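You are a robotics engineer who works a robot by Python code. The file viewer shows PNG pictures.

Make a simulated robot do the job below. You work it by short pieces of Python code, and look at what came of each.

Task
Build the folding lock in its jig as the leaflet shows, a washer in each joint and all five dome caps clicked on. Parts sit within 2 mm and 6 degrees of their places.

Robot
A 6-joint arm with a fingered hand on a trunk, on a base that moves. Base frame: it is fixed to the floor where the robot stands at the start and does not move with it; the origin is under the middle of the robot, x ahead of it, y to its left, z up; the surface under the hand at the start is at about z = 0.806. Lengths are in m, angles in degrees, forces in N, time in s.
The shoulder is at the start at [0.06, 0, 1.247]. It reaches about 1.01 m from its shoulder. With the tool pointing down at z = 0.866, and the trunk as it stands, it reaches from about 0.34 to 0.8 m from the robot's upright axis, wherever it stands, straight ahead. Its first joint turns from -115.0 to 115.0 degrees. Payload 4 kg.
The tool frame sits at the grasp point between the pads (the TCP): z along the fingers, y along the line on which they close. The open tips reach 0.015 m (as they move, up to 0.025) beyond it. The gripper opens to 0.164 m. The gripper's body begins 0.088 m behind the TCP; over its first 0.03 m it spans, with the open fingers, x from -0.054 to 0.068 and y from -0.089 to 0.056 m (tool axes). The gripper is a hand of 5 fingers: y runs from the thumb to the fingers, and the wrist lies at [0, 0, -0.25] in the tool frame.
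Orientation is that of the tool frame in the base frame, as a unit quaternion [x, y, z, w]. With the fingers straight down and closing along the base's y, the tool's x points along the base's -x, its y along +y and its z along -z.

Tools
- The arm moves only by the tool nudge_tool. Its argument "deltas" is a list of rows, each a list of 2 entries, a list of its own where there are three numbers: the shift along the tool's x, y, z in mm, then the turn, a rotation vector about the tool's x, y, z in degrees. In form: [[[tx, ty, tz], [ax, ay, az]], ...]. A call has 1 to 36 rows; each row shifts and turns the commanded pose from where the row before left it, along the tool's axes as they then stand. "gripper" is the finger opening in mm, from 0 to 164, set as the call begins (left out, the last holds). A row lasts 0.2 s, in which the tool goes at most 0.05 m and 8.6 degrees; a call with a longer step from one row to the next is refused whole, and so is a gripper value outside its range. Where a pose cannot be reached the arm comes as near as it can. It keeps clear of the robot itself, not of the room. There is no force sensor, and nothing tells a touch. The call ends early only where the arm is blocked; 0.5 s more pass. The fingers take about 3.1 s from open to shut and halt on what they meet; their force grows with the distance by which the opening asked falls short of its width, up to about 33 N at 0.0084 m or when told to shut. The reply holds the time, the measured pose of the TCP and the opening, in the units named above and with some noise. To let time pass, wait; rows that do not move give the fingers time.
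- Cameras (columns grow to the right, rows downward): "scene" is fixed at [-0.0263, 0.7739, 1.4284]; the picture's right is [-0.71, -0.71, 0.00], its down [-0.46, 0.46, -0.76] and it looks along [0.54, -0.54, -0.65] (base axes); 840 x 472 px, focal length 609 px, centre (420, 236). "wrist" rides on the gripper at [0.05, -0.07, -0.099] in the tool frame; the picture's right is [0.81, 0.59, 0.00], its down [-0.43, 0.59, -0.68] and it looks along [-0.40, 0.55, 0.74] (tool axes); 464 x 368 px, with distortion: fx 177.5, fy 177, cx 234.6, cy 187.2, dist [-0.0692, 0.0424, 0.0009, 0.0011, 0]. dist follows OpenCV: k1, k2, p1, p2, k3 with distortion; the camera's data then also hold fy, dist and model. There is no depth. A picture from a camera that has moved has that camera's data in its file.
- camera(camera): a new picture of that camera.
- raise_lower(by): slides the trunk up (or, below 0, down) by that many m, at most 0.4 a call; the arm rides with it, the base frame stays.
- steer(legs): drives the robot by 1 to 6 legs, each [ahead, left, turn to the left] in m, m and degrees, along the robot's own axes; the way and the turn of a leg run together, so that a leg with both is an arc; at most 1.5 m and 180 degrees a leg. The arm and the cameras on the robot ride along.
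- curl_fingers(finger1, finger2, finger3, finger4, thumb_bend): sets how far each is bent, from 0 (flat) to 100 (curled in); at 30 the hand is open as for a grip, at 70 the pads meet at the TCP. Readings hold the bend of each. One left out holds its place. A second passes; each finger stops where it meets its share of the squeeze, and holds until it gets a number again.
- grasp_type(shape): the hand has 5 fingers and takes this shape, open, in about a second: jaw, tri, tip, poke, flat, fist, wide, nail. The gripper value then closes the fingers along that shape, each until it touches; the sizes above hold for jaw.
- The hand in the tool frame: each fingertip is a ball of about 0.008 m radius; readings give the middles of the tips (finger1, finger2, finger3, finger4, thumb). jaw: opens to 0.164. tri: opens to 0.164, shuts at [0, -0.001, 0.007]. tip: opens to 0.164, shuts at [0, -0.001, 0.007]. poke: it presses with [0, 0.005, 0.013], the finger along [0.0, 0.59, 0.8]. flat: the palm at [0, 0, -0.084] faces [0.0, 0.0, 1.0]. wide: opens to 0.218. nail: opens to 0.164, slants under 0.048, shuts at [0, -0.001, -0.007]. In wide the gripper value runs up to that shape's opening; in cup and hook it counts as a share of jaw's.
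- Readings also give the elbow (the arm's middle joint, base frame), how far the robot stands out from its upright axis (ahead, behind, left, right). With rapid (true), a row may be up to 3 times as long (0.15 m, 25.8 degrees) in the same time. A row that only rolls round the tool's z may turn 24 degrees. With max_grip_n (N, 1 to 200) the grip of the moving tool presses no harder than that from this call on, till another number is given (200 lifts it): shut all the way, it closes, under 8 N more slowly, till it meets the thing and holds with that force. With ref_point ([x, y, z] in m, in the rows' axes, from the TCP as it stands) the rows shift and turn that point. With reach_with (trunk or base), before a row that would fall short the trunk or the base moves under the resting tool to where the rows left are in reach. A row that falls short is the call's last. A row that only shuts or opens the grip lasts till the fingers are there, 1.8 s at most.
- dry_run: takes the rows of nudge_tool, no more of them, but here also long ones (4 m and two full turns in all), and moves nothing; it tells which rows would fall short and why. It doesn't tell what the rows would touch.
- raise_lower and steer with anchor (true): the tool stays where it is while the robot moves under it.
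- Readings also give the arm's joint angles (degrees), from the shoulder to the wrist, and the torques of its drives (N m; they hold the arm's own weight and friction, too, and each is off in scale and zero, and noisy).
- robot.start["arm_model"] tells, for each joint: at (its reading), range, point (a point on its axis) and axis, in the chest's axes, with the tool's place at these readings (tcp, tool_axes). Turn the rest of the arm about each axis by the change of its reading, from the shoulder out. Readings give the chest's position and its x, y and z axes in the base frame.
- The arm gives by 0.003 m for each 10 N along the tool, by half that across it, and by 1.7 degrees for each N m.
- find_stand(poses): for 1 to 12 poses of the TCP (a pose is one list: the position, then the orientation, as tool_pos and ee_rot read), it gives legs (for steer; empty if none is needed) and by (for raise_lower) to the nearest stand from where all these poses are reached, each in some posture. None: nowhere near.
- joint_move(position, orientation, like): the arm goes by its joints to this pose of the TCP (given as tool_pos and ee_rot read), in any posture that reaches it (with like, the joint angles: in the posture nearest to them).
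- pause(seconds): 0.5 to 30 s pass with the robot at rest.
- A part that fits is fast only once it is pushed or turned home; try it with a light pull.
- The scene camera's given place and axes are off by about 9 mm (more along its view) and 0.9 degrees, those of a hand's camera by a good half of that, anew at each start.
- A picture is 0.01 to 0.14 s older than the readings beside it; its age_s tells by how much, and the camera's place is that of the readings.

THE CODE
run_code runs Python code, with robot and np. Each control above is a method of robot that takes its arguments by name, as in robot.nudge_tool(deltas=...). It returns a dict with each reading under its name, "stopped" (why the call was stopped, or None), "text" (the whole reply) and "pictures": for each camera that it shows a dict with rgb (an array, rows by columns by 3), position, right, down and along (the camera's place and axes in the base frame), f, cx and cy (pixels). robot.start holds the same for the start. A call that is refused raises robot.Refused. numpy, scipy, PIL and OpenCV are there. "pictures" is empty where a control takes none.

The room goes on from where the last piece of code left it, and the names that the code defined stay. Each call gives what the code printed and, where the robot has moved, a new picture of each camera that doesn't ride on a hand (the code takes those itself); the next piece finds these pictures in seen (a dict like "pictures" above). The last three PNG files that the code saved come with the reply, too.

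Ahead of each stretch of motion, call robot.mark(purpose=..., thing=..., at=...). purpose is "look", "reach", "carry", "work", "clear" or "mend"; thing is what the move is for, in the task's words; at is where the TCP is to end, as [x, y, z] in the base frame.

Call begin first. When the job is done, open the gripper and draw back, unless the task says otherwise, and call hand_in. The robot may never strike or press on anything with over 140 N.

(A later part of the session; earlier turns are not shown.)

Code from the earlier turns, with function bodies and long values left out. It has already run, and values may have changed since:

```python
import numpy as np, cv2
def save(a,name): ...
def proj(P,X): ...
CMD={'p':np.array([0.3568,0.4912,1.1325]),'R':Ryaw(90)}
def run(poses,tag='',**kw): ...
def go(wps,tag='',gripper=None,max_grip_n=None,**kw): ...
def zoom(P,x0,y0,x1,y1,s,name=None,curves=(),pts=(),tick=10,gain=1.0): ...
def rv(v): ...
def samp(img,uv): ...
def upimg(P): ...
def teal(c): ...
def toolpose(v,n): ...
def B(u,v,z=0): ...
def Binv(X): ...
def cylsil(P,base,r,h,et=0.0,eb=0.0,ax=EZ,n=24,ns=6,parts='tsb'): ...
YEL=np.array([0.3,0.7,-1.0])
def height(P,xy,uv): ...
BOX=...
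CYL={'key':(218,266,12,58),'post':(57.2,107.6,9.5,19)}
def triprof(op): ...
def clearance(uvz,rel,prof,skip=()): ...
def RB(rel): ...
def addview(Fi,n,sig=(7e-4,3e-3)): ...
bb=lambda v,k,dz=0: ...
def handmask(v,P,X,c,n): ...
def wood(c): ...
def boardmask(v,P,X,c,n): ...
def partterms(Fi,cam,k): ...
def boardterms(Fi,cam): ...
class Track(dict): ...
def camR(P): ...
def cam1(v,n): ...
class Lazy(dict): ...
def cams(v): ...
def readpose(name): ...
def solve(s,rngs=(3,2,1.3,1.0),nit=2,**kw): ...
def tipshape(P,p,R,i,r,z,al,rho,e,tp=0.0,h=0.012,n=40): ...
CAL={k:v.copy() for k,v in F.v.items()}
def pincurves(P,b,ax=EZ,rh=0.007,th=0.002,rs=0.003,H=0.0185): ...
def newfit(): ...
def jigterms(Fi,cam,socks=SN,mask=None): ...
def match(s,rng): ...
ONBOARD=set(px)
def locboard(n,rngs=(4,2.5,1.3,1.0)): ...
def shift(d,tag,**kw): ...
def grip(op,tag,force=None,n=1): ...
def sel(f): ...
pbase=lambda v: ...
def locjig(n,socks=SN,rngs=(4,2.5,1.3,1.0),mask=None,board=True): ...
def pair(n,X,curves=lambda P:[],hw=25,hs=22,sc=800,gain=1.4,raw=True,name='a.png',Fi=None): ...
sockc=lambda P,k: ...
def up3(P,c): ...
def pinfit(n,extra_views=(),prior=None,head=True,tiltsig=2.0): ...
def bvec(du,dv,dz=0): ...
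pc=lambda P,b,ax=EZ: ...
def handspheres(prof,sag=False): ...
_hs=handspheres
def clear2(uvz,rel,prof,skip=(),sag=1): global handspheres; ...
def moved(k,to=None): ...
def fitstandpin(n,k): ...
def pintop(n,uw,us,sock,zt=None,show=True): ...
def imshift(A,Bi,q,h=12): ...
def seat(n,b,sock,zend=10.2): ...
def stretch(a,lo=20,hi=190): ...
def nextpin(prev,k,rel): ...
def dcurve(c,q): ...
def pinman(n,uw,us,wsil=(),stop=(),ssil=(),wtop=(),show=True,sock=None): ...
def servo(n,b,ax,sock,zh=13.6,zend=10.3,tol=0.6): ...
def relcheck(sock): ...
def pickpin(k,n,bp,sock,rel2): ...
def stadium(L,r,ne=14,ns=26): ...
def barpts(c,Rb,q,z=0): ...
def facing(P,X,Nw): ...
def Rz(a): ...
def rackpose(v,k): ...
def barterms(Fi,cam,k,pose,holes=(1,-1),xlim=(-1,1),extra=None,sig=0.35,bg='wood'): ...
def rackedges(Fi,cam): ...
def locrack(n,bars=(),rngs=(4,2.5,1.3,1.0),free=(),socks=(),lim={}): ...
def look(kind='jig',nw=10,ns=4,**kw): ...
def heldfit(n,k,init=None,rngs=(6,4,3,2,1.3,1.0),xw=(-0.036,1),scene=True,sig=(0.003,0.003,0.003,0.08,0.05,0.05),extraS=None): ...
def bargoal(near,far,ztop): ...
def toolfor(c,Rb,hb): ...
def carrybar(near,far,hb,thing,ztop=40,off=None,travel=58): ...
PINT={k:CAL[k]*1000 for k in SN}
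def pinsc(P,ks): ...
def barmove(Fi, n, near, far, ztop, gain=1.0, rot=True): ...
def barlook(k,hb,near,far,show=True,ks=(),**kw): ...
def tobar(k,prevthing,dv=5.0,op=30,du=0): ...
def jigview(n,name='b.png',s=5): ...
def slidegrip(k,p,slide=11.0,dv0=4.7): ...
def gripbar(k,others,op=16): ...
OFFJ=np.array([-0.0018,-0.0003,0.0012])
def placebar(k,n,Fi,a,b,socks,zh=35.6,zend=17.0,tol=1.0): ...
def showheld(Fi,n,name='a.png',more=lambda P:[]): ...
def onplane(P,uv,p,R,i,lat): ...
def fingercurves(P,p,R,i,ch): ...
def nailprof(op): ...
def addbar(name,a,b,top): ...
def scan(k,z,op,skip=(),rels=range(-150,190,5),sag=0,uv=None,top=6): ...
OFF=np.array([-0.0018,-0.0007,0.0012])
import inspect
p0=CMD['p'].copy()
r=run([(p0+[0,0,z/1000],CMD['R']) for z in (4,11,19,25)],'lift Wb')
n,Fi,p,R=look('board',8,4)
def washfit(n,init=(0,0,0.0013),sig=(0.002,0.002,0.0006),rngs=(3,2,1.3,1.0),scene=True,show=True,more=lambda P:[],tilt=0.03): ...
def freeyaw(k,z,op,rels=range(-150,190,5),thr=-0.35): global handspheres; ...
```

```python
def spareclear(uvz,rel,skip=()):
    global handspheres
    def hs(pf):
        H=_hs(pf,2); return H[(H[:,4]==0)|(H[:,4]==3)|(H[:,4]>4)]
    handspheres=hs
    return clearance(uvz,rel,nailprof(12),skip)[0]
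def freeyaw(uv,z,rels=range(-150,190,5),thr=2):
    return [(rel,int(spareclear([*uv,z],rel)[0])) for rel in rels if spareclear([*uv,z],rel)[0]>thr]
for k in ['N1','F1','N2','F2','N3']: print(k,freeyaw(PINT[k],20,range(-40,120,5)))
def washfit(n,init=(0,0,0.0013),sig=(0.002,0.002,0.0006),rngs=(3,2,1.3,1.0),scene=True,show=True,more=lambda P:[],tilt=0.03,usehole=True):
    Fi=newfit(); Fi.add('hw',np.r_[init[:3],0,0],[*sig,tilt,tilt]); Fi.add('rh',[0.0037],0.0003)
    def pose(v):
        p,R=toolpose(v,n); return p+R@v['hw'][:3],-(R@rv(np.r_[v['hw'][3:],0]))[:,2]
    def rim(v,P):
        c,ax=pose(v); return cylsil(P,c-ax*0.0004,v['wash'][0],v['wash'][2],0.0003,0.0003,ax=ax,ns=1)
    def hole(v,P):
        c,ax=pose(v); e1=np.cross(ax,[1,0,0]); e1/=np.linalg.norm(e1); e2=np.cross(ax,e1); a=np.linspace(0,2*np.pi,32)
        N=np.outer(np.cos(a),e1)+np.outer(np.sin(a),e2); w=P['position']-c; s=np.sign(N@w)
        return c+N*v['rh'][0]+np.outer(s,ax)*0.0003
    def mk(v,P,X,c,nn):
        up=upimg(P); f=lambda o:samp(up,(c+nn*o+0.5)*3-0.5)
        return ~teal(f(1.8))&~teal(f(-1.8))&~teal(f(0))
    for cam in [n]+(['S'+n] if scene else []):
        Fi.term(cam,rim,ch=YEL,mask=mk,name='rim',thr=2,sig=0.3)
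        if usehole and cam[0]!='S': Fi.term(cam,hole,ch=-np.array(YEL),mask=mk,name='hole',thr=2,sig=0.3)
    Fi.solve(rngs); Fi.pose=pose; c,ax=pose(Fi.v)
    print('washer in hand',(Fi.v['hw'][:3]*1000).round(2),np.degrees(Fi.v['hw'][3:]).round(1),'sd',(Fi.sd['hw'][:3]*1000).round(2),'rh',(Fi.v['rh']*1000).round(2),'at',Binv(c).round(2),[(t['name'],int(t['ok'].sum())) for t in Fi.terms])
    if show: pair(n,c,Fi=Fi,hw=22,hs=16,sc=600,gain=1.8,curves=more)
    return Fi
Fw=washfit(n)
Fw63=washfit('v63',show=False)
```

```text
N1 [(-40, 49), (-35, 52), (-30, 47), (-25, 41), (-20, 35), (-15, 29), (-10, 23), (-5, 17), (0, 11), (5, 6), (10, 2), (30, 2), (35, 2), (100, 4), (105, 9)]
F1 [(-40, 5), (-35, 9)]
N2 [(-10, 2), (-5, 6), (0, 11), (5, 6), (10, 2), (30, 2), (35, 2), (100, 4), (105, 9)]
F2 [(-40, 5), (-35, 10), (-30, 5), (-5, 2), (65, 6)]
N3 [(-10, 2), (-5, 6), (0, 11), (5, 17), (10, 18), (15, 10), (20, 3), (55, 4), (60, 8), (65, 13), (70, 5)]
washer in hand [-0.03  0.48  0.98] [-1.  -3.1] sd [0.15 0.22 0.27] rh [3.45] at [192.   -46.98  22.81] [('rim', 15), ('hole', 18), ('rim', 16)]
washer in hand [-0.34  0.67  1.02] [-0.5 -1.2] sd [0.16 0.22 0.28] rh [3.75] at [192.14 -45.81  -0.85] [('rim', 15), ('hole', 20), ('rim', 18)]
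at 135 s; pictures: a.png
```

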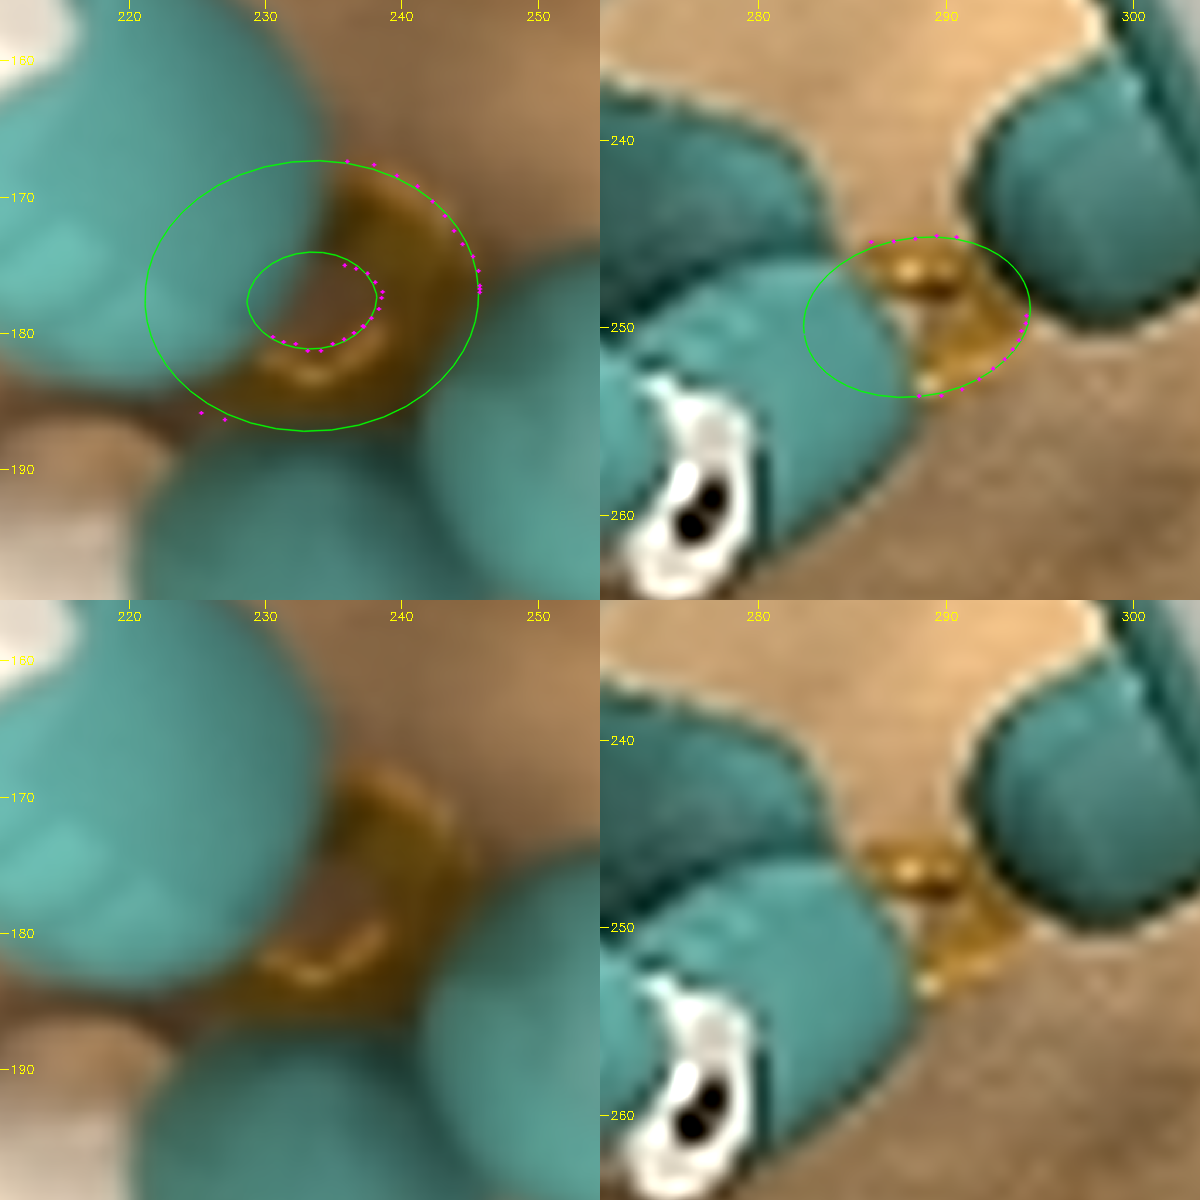

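```python
def carryto(k,rel,h,zobj,thing,travel=54,zend=21,off=None):
    Rg=RB(rel); tgt=B(*PINT[k],zobj)-Rg@np.asarray(h[:3])-(OFFJ if off is None else off); p0=CMD['p'].copy(); top=B(0,0,travel)[2]
    robot.mark(purpose='carry',thing=thing,at=list(B(*PINT[k],zend)))
    r=go([([p0[0],p0[1],top],None),([tgt[0],tgt[1],top],Rg),(tgt,None)],'carry',vmax=28,amax=7,blend=0.012); print(r['fingertips'],r['bend'])
def pinsil(P,k): return proj(P,cylsil(P,B(*PINT[k],17.3),0.0032,0.0119,0.0012,parts='ts',n=12,ns=4))
def washlook(k,hw,socks,show=True):
    n,Fi,p,R=look('jig',10,5,socks=socks); Fw=washfit(n,hw,show=show,more=lambda P:[pinsil(P,k)]); c,ax=Fw.pose(Fw.v)
    e=np.array(PINT[k])-Binv(c)[:2]; print('err',e.round(2)); return n,Fi,Fw,e
hw=Fw.v['hw'][:3].copy()
carryto('F2',65,hw,33,'first washer')
n,Fi,Fw,e=washlook('F2',hw,['post','N1','N2','N3','F1'])
save(Fi.show(n,(0,0,464,368),2.5),'b.png')
```

```text
carry rows 10 t 137.7 stopped None cmd [0.4505 0.4052 0.8387] err mm [-1.5  0.5  1.6] deg [-0.11  0.12 -0.41] open 0.0121 trunk 0.215
[[0.1017, -0.0331, -0.0003], [0.0093, 0.0106, -0.0082], [-0.0084, 0.0109, -0.0071], [-0.0978, -0.0316, 0.0016], [0.0, -0.0124, -0.008]] [15.0, 73.0, 73.0, 18.0, 61.0]
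v65 tool [ 57.38 -36.11  34.1 ] -cmd [-1.53  0.18  1.33] rot [-0.22 -0.08 -0.34] vs reading [ 0.2 -0.3  0.  -1.8 -3.   0.6] sd [0.07 0.12 0.08 0.8  0.57 0.82]
washer in hand [-0.17  0.9   1.19] [-0.4 -1.6] sd [0.17 0.22 0.3 ] rh [3.43] at [ 57.92 -35.38  32.91] [('rim', 11), ('hole', 19), ('rim', 13)]
err [-0.71 -0.68]
at 138 s; pictures: scene, a.png, b.png
```

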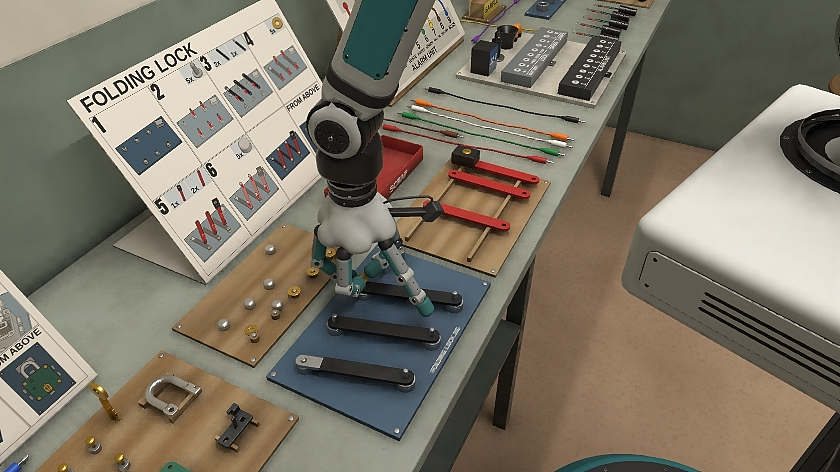

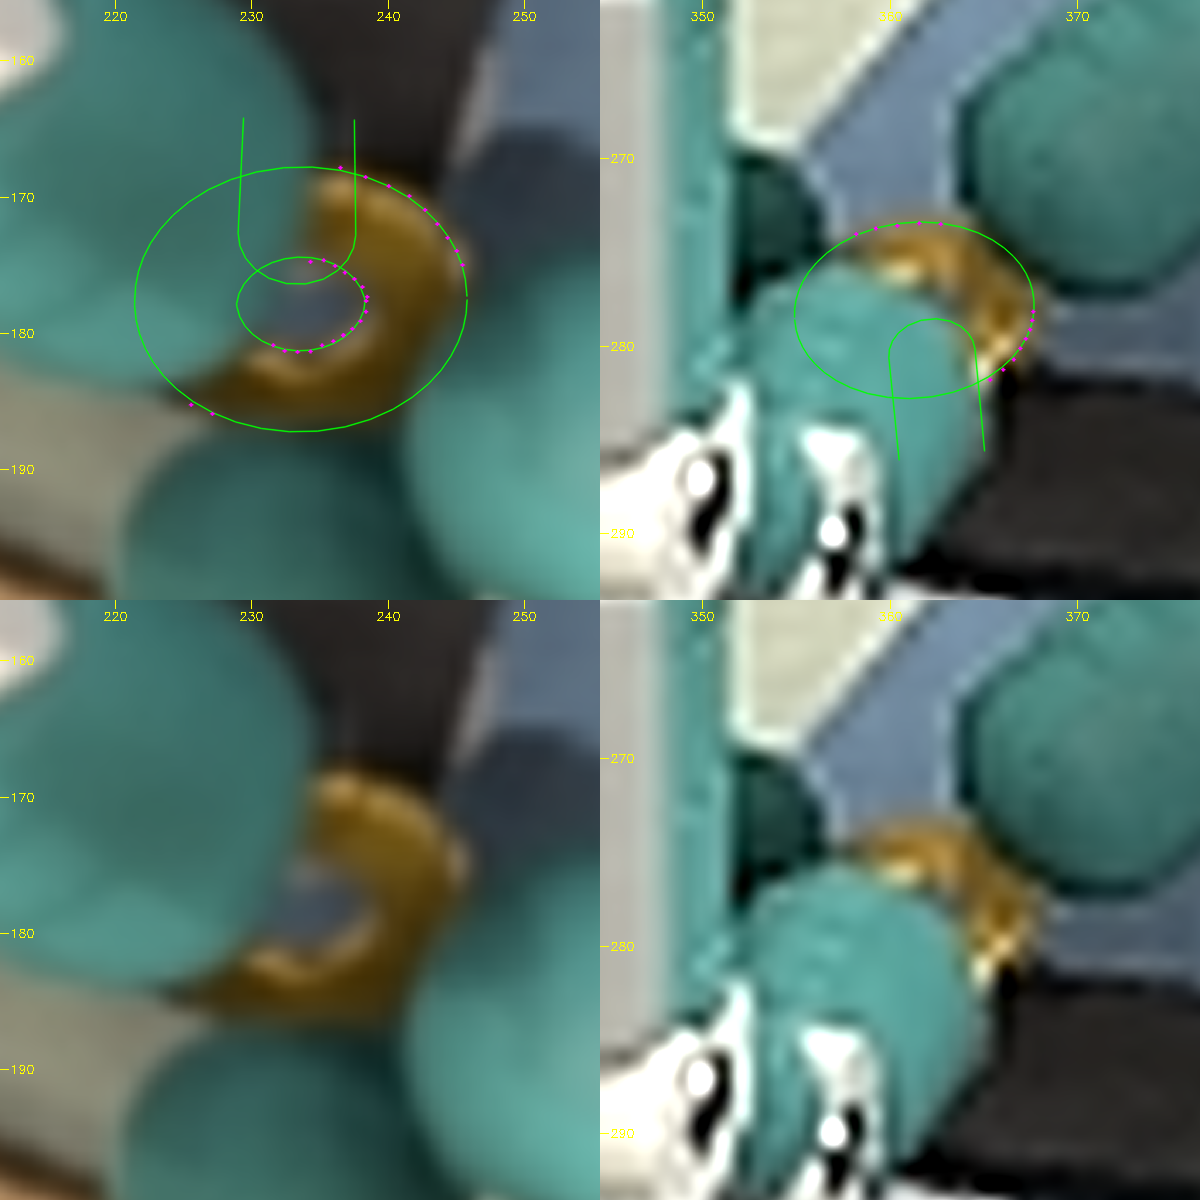

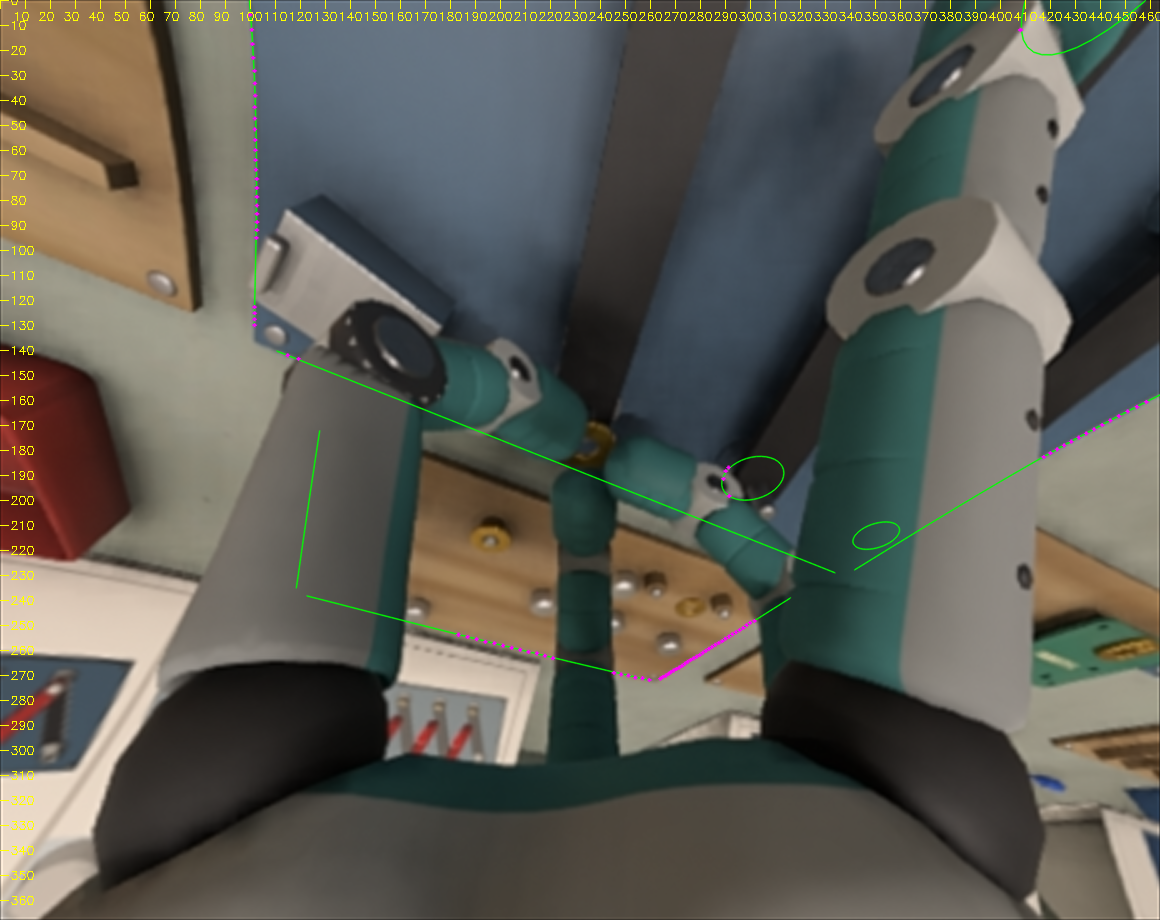

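```python
r=run([(CMD['p']+bvec(-0.55,-0.5,-2.4),CMD['R'])],'align')
hw=Fw.v['hw'][:3].copy()
n,Fi,Fw,e=washlook('F2',hw,['N2'])
P=cam1(CAL,n); c,ax=Fw.pose(Fw.v); q=np.round(proj(P,c)[0]); save(np.hstack([zoom(P,q[0]-25,q[1]-35,q[0]+25,q[1]+15,14,gain=3.5),zoom(P,q[0]-25,q[1]-35,q[0]+25,q[1]+15,14,gain=3.5,curves=[pinsil(P,'F2')])]),'b.png')
```

```text
align rows 1 t 138.3 stopped None cmd [0.4501 0.4046 0.8363] err mm [-1.3 -0.3  1.5] deg [-0.11  0.12 -0.41] open 0.0121 trunk 0.215
v66 tool [ 56.27 -36.73  31.35] -cmd [-2.02 -0.11  0.98] rot [-0.18 -0.06 -0.35] vs reading [ 0.3 -0.6  0.5 -0.9 -2.3 -0.2] sd [0.12 0.13 0.09 0.79 0.64 0.86]
washer in hand [-0.02  0.82  0.94] [ 0.1 -1.5] sd [0.17 0.24 0.32] rh [3.6] at [ 56.64 -36.    30.41] [('rim', 10), ('hole', 21), ('rim', 11)]
err [ 0.57 -0.06]
at 138 s; pictures: scene, a.png, b.png
```

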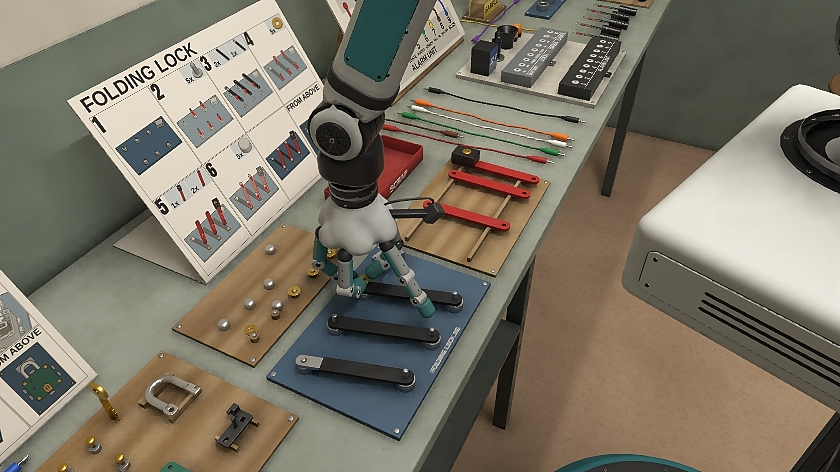

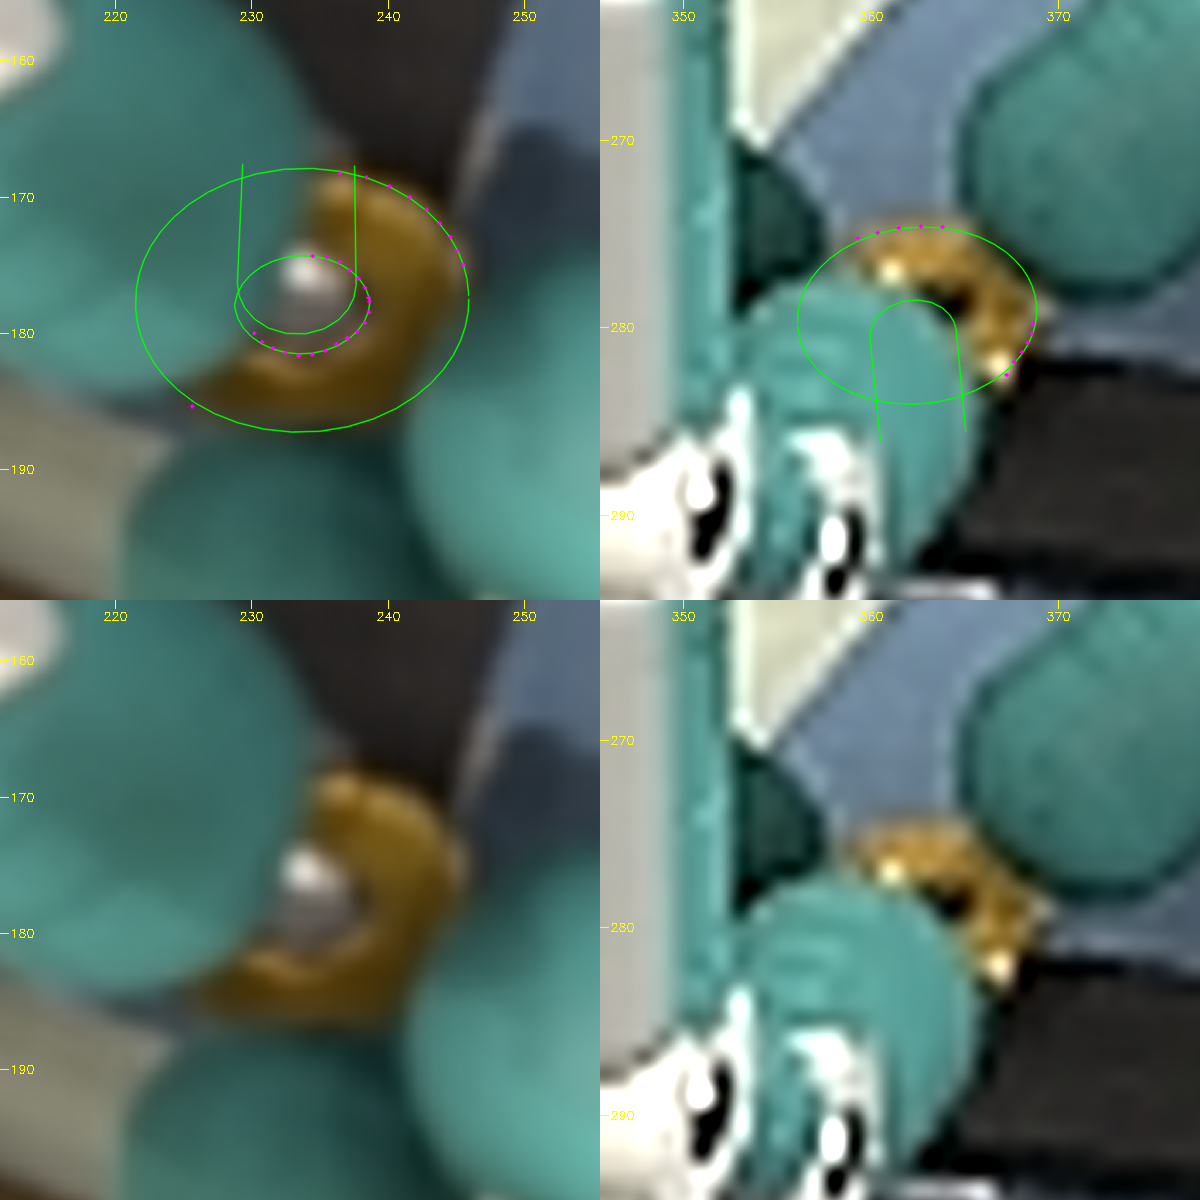

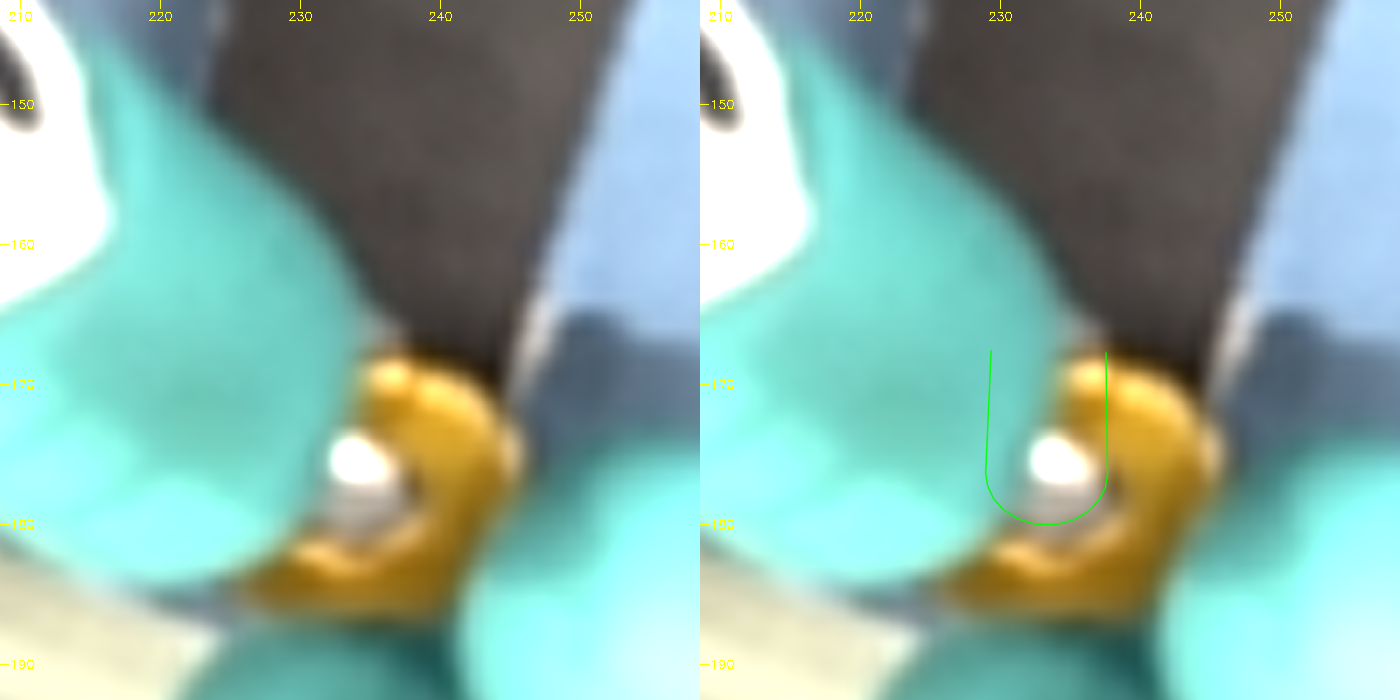

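```python
p0=CMD['p'].copy()
r=run([(p0+bvec(0.4,0,-z),CMD['R']) for z in (0.8,2.6,5)],'thread'); print(r['fingertips'])
hw=Fw.v['hw'][:3].copy()
n,Fi,Fw,e=washlook('F2',hw,['N2'])
```

```text
thread rows 3 t 139.4 stopped None cmd [0.4505 0.4047 0.8313] err mm [-2.4 -0.5  0.9] deg [-0.11  0.12 -0.41] open 0.0116 trunk 0.215
[[0.1017, -0.0331, -0.0003], [0.0093, 0.0106, -0.0082], [-0.0078, 0.0114, -0.0086], [-0.0978, -0.0316, 0.0016], [-0.0003, -0.0133, -0.007]]
v67 tool [ 56.8  -36.76  26.39] -cmd [-1.89 -0.09  1.01] rot [-0.16 -0.04 -0.31] vs reading [ 0.3 -0.4  0.3 -0.3 -2.5  1.2] sd [0.29 0.16 0.18 1.45 0.87 0.97]
washer in hand [ 0.54  0.44 -0.05] [-2.3 -2.5] sd [0.2  0.25 0.33] rh [3.53] at [ 56.51 -36.12  26.43] [('rim', 9), ('hole', 14), ('rim', 12)]
err [0.7  0.06]
at 139 s; pictures: scene, a.png
```

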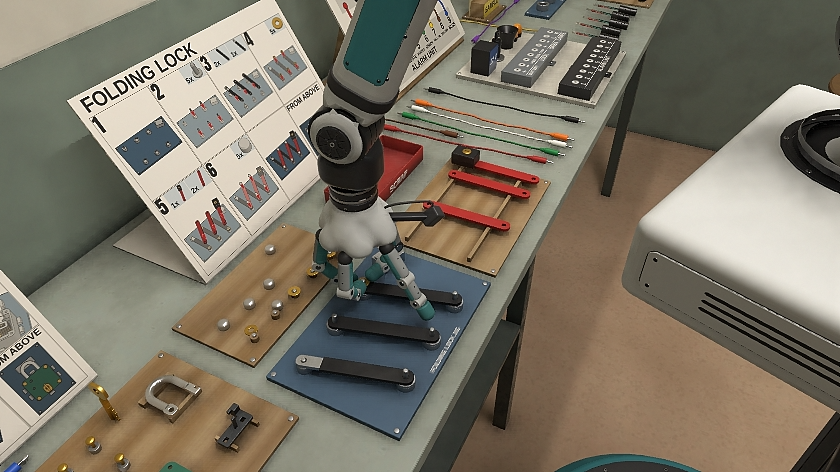

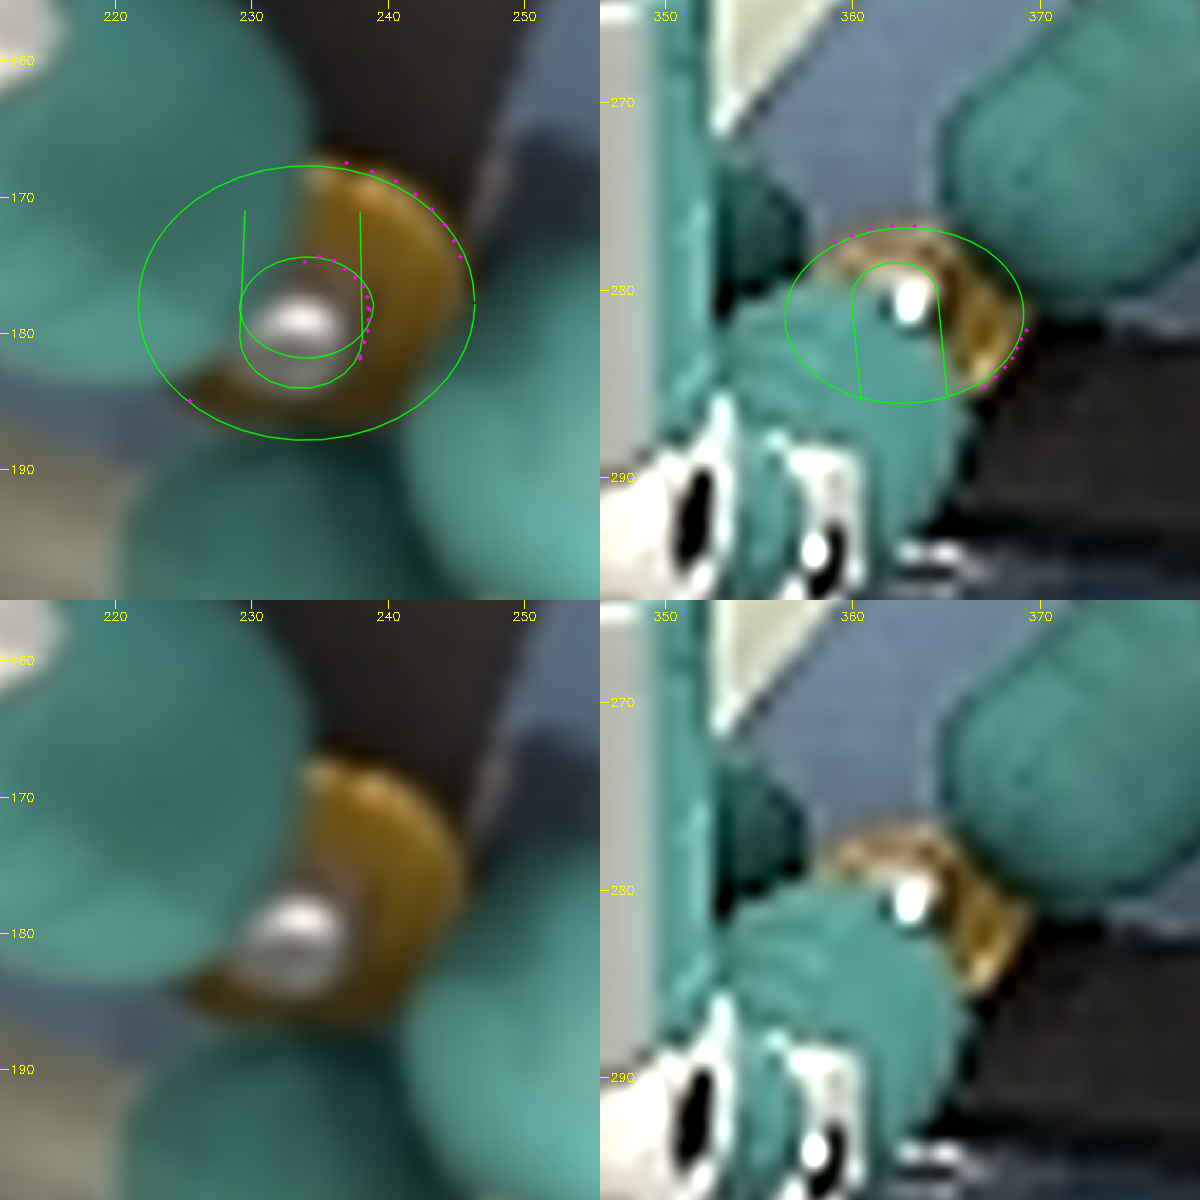

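```python
p0=CMD['p'].copy()
r=run([(p0+bvec(0.2,0,-z),CMD['R']) for z in (3,6.2)],'lower'); print(r['fingertips'])
scan('W5',7.5,25,skip=('peg4','pegtip4'),sag=1,rels=range(-30,70,5))
def topart(k,rel,prev,nxt,zh,op=25,travel=50,zend=7.5,off=None):
    robot.mark(purpose='clear',thing=prev,at=list(CMD['p']+[0,0,0.03]))
    grip(op,'release',force=200)
    u,v=CAL[k][:2]*1000; robot.mark(purpose='reach',thing=nxt,at=list(B(u,v,zend)))
    p0=CMD['p'].copy(); top=B(0,0,travel)[2]; tgt=B(u,v,zh)-(OFF if off is None else off)
    r=go([([p0[0],p0[1],top],None),([tgt[0],tgt[1],top],RB(rel)),(tgt,None)],'over '+k,vmax=35,amax=10,blend=0.012); print(r['fingertips'],r['bend'])
topart('W5',0,'first washer','second washer',12)
n,Fi,p,R=look('board',8,4)
pair(n,bb(CAL,'W5',0.0087),name='a.png',hw=40,hs=30,sc=700,raw=False,Fi=Fi)
P=cam1(CAL,'S'+n); q=np.round(proj(P,B(*PINT['F2'],18))[0]); save(zoom(P,q[0]-30,q[1]-25,q[0]+30,q[1]+25,12,gain=1.3),'b.png')
```

```text
lower rows 2 t 140.2 stopped None cmd [0.4507 0.4047 0.8251] err mm [-3.2  0.5  0.8] deg [-0.11  0.12 -0.41] open 0.0116 trunk 0.215
[[0.1017, -0.0331, -0.0003], [0.008, 0.0111, -0.008], [-0.0078, 0.0114, -0.0086], [-0.0978, -0.0316, 0.0016], [-0.0003, -0.0133, -0.007]]
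W5 [(-5, (8.7, 'seat', 4)), (5, (8.5, 'seat', 4)), (0, (8.4, 'seat', 4)), (-10, (4.1, 'W3', 0)), (10, (2.0, 'scrap', 3)), (-15, (0.4, 'W3', 0))]
release rows 1 t 141.7 stopped None cmd [0.4507 0.4047 0.8251] err mm [-3.   0.6  0.6] deg [-0.11  0.12 -0.41] open 0.0248 trunk 0.215
over W5 rows 13 t 145.0 stopped None cmd [0.5482 0.3897 0.8168] err mm [-0.9  0.3  0.7] deg [-0.04 -0.25 -0.25] open 0.0248 trunk 0.215
[[0.1111, -0.0362, -0.0083], [0.0117, 0.0163, -0.0073], [-0.0122, 0.0169, -0.0076], [-0.1098, -0.0365, -0.008], [0.0, -0.0193, -0.0069]] [0.0, 70.0, 70.0, 3.0, 58.0]
v68 tool [145.27 -80.71  11.18] -cmd [-1.78  0.69  0.38] rot [ 0.04 -0.01 -0.28] vs reading [-0.9 -0.3  0.3  0.7  3.4 -0.8] sd [0.08 0.03 0.09 1.03 1.04 0.91]
at 145 s; pictures: scene, a.png, b.png
```

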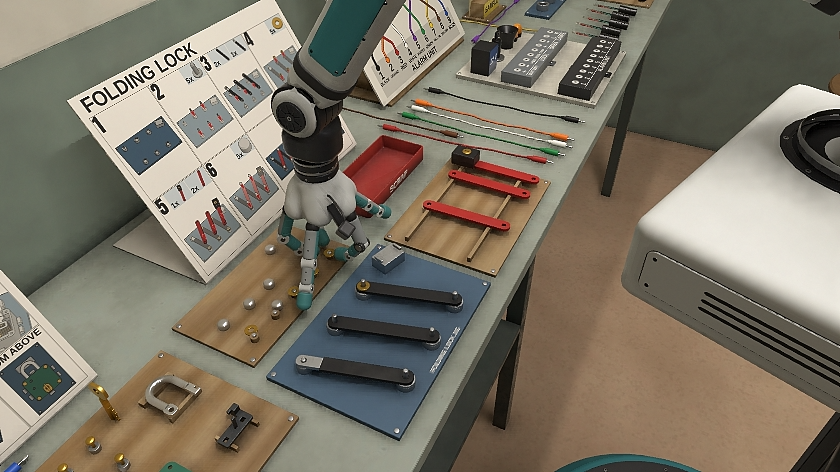

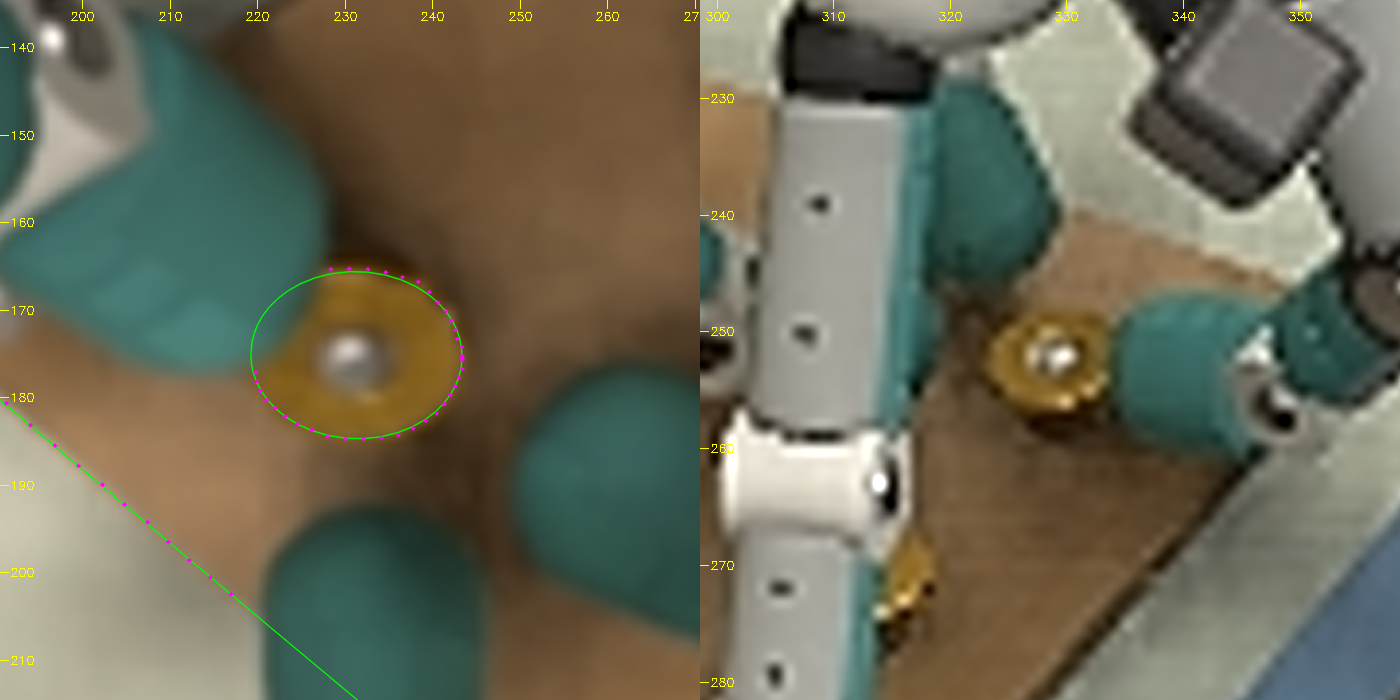

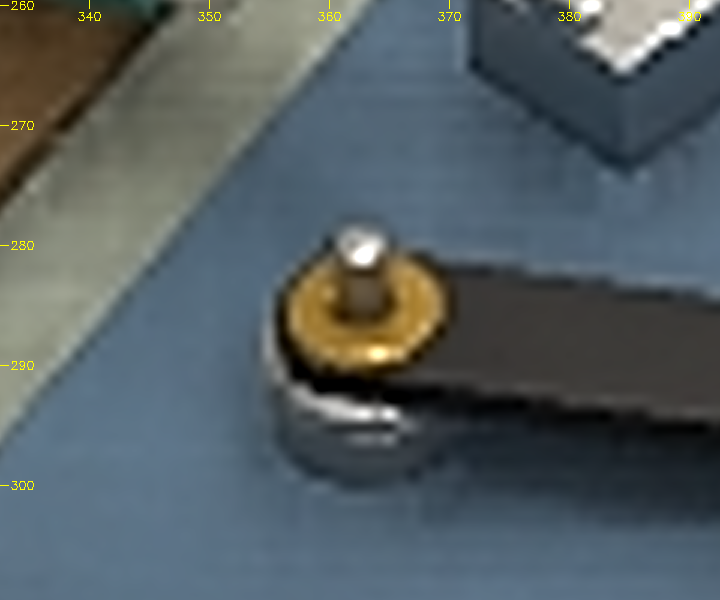

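```python
def gripwasher(k,p,zt=7.7,rel=0):
    g=np.r_[CAL[k][:2]*1000,zt]-0.6*np.array([np.cos(np.radians(rel)),np.sin(np.radians(rel)),0]); d=g-Binv(p); p0=CMD['p'].copy()
    run([(p0+bvec(d[0],d[1],d[2]*0.55),CMD['R']),(p0+bvec(*d),CMD['R'])],'down '+k)
    n,Fi,p,R=look('board',6,2); e=g-Binv(p); print('left',e.round(2))
    if abs(e[2])>1.0 or np.hypot(*e[:2])>1.5: return None
    r=grip(0,'grip '+k,force=5); print(r['fingertips'],r['bend']); ONBOARD.discard(k)
    n,Fi,p,R=look('board',8,4); Fw=washfit(n,(0,0.0006,0.0),sig=(0.002,0.002,0.001)); return n,Fi,Fw
o=gripwasher('W5',p)
```

```text
down W5 rows 2 t 145.8 stopped None cmd [0.5476 0.3882 0.8133] err mm [-3.   0.2  0.9] deg [-0.07 -0.09 -0.25] open 0.0248 trunk 0.215
v69 tool [144.13 -81.82   7.71] -cmd [-1.93  0.85  0.39] rot [-0.08 -0.09 -0.19] vs reading [ 0.4  0.3 -0.4  0.5  1.   0. ] sd [0.09 0.03 0.11 1.12 1.12 1.09]
left [ 0.09 -0.2  -0.01]
grip W5 rows 1 t 147.1 stopped None cmd [0.5476 0.3882 0.8133] err mm [-2.8  0.1  1.1] deg [-0.04 -0.25 -0.25] open 0.0117 trunk 0.215
[[0.1054, -0.0339, -0.004], [0.0087, 0.0118, -0.0065], [-0.0093, 0.0128, -0.0082], [-0.1047, -0.0342, -0.0036], [-0.0007, -0.0131, -0.0063]] [13.0, 73.0, 72.0, 13.0, 62.0]
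v70 tool [144.23 -81.97   7.8 ] -cmd [-1.78  0.74  0.47] rot [-0.06 -0.21 -0.15] vs reading [ 0.3  0.3 -0.6  0.5  0.4  0.8] sd [0.12 0.04 0.15 1.1  1.33 1.31]
washer in hand [-0.18  0.41 -0.39] [-1.5 -3.1] sd [0.26 0.39 0.52] rh [3.4] at [144.64 -82.15   8.19] [('rim', 12), ('hole', 21), ('rim', 10)]
at 147 s; pictures: scene, a.png
```

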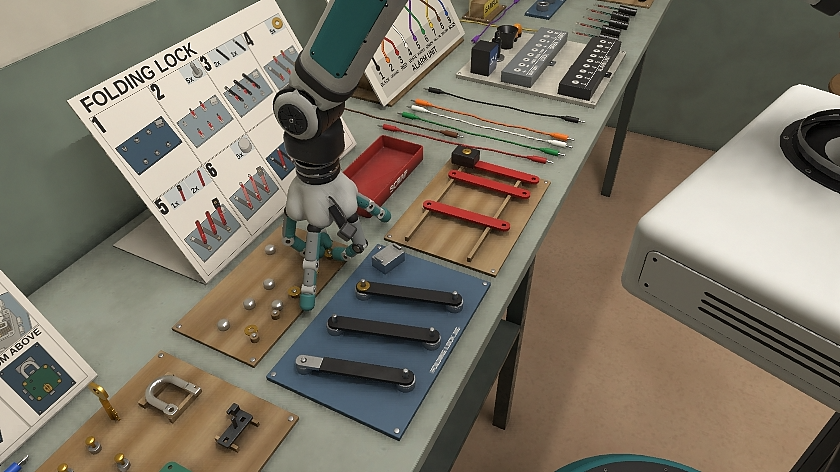

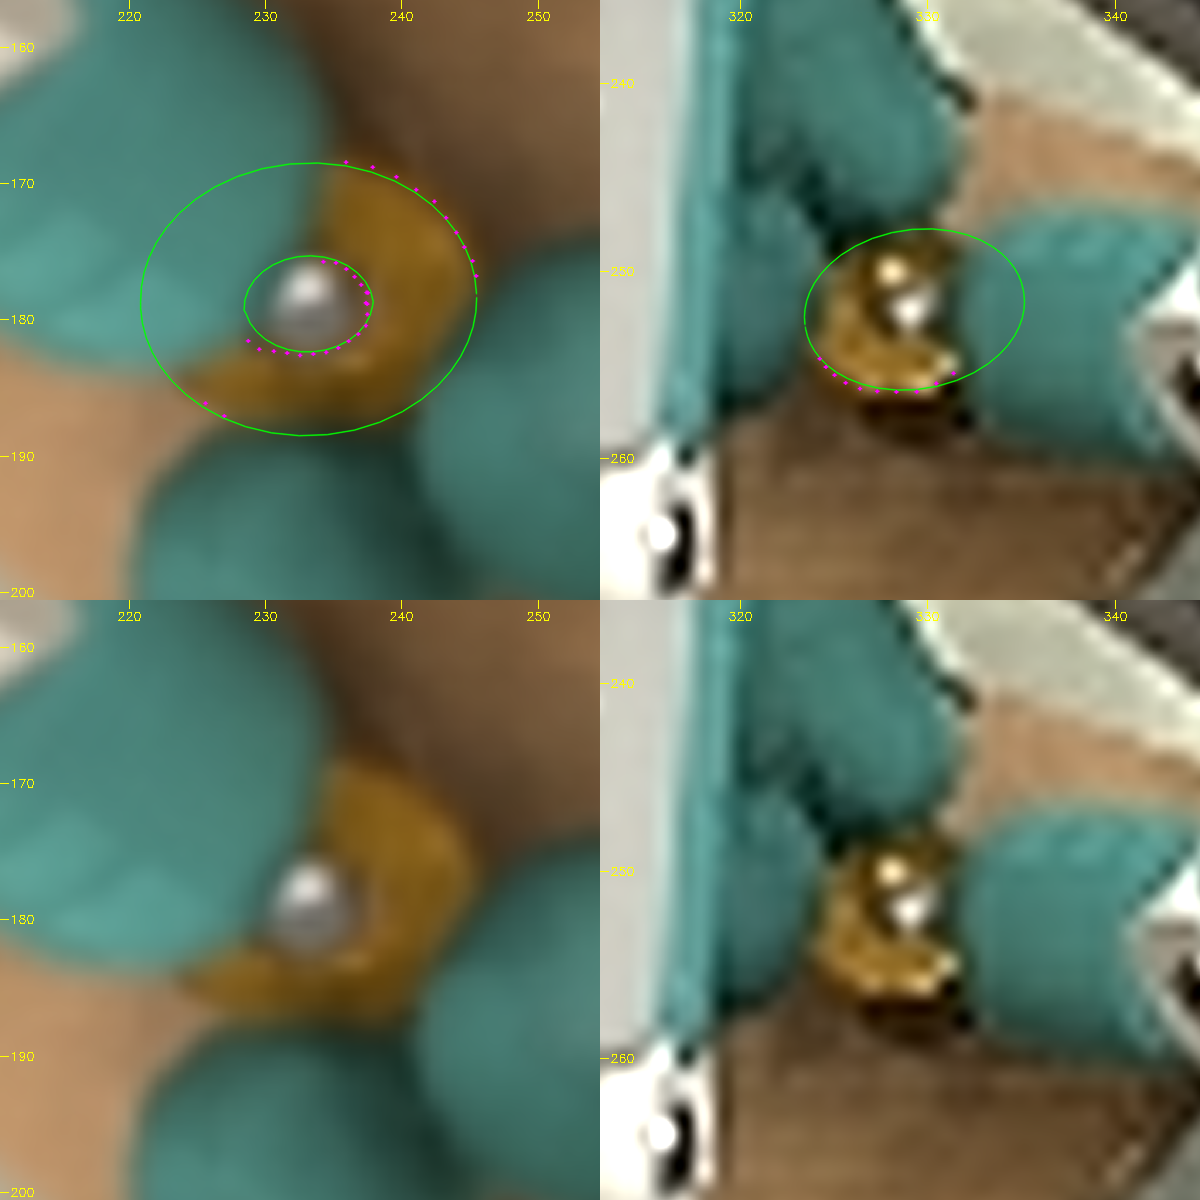

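```python
def liftwasher(k,pin,thing,hw,zs=(3,9,17)):
    robot.mark(purpose='carry',thing=thing,at=list(B(*PINT[pin],20)))
    p0=CMD['p'].copy(); r=run([(p0+[0,0,z/1000],CMD['R']) for z in zs],'lift '+k); print(r['fingertips'],r['bend']); moved(k)
    n,Fi,p,R=look('board',8,4); Fw=washfit(n,hw,sig=(0.002,0.002,0.0007)); return n,Fi,Fw
n,Fi,Fw=liftwasher('W5','N3','second washer',(0,0.0005,0.0))
ok=sum(t['ok'].sum() for t in Fw.terms)>30 and np.abs(Fw.v['hw'][:3]).max()<0.002
print(ok)
if ok:
    hw=Fw.v['hw'][:3].copy(); carryto('N3',10,hw,33,'second washer')
    n,Fi,p,R=look('jig',10,5,socks=[])
    save(Fi.show(n,(0,0,464,368),2.5),'b.png')
    Fw=washfit(n,hw,more=lambda P:[pinsil(P,'N3')]); c,ax=Fw.pose(Fw.v); print(np.array(PINT['N3'])-Binv(c)[:2])
```

```text
lift W5 rows 3 t 148.1 stopped None cmd [0.5476 0.3882 0.8303] err mm [-2.1  1.2  0.4] deg [-0.04 -0.25 -0.25] open 0.0116 trunk 0.215
[[0.0931, -0.0295, 0.0021], [0.0087, 0.0118, -0.0065], [-0.0093, 0.0128, -0.0082], [-0.096, -0.0312, 0.0014], [-0.0007, -0.0131, -0.0063]] [23.0, 73.0, 72.0, 21.0, 62.0]
v71 tool [144.52 -81.75  24.13] -cmd [-1.57  1.04 -0.19] rot [ 0.05 -0.18 -0.26] vs reading [ 0.3 -0.4 -0.1  1.5  2.5 -1.2] sd [0.09 0.06 0.15 1.11 1.26 1.2 ]
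washer in hand [-0.26  0.48  0.1 ] [-0.9 -3.1] sd [0.22 0.34 0.45] rh [3.92] at [145.01 -82.01  24.04] [('rim', 13), ('hole', 19), ('rim', 11)]
True
carry rows 13 t 151.1 stopped None cmd [0.3425 0.3327 0.8379] err mm [-2.1  1.2  1. ] deg [-0.29  0.18 -0.43] open 0.0116 trunk 0.215
[[0.0931, -0.0295, 0.0021], [0.0087, 0.0118, -0.0065], [-0.0093, 0.0128, -0.0082], [-0.095, -0.0309, 0.0019], [-0.0007, -0.0131, -0.0063]] [23.0, 73.0, 72.0, 22.0, 62.0]
v72 tool [-68.58 -69.62  33.15] -cmd [-2.8   1.54  1.26] rot [-0.27  0.03 -0.44] vs reading [-0.4  0.3  0.7  0.1 -0.5  0.5] sd [0.32 0.22 0.23 0.97 0.82 0.83]
washer in hand [-0.09  0.35 -0.14] [-0.8 -1.4] sd [0.27 0.41 0.55] rh [3.35] at [-68.22 -69.65  33.3 ] [('rim', 11), ('hole', 21), ('rim', 0)]
[ 0.53896632 -2.20461234]
at 151 s; pictures: scene, b.png, a.png
```

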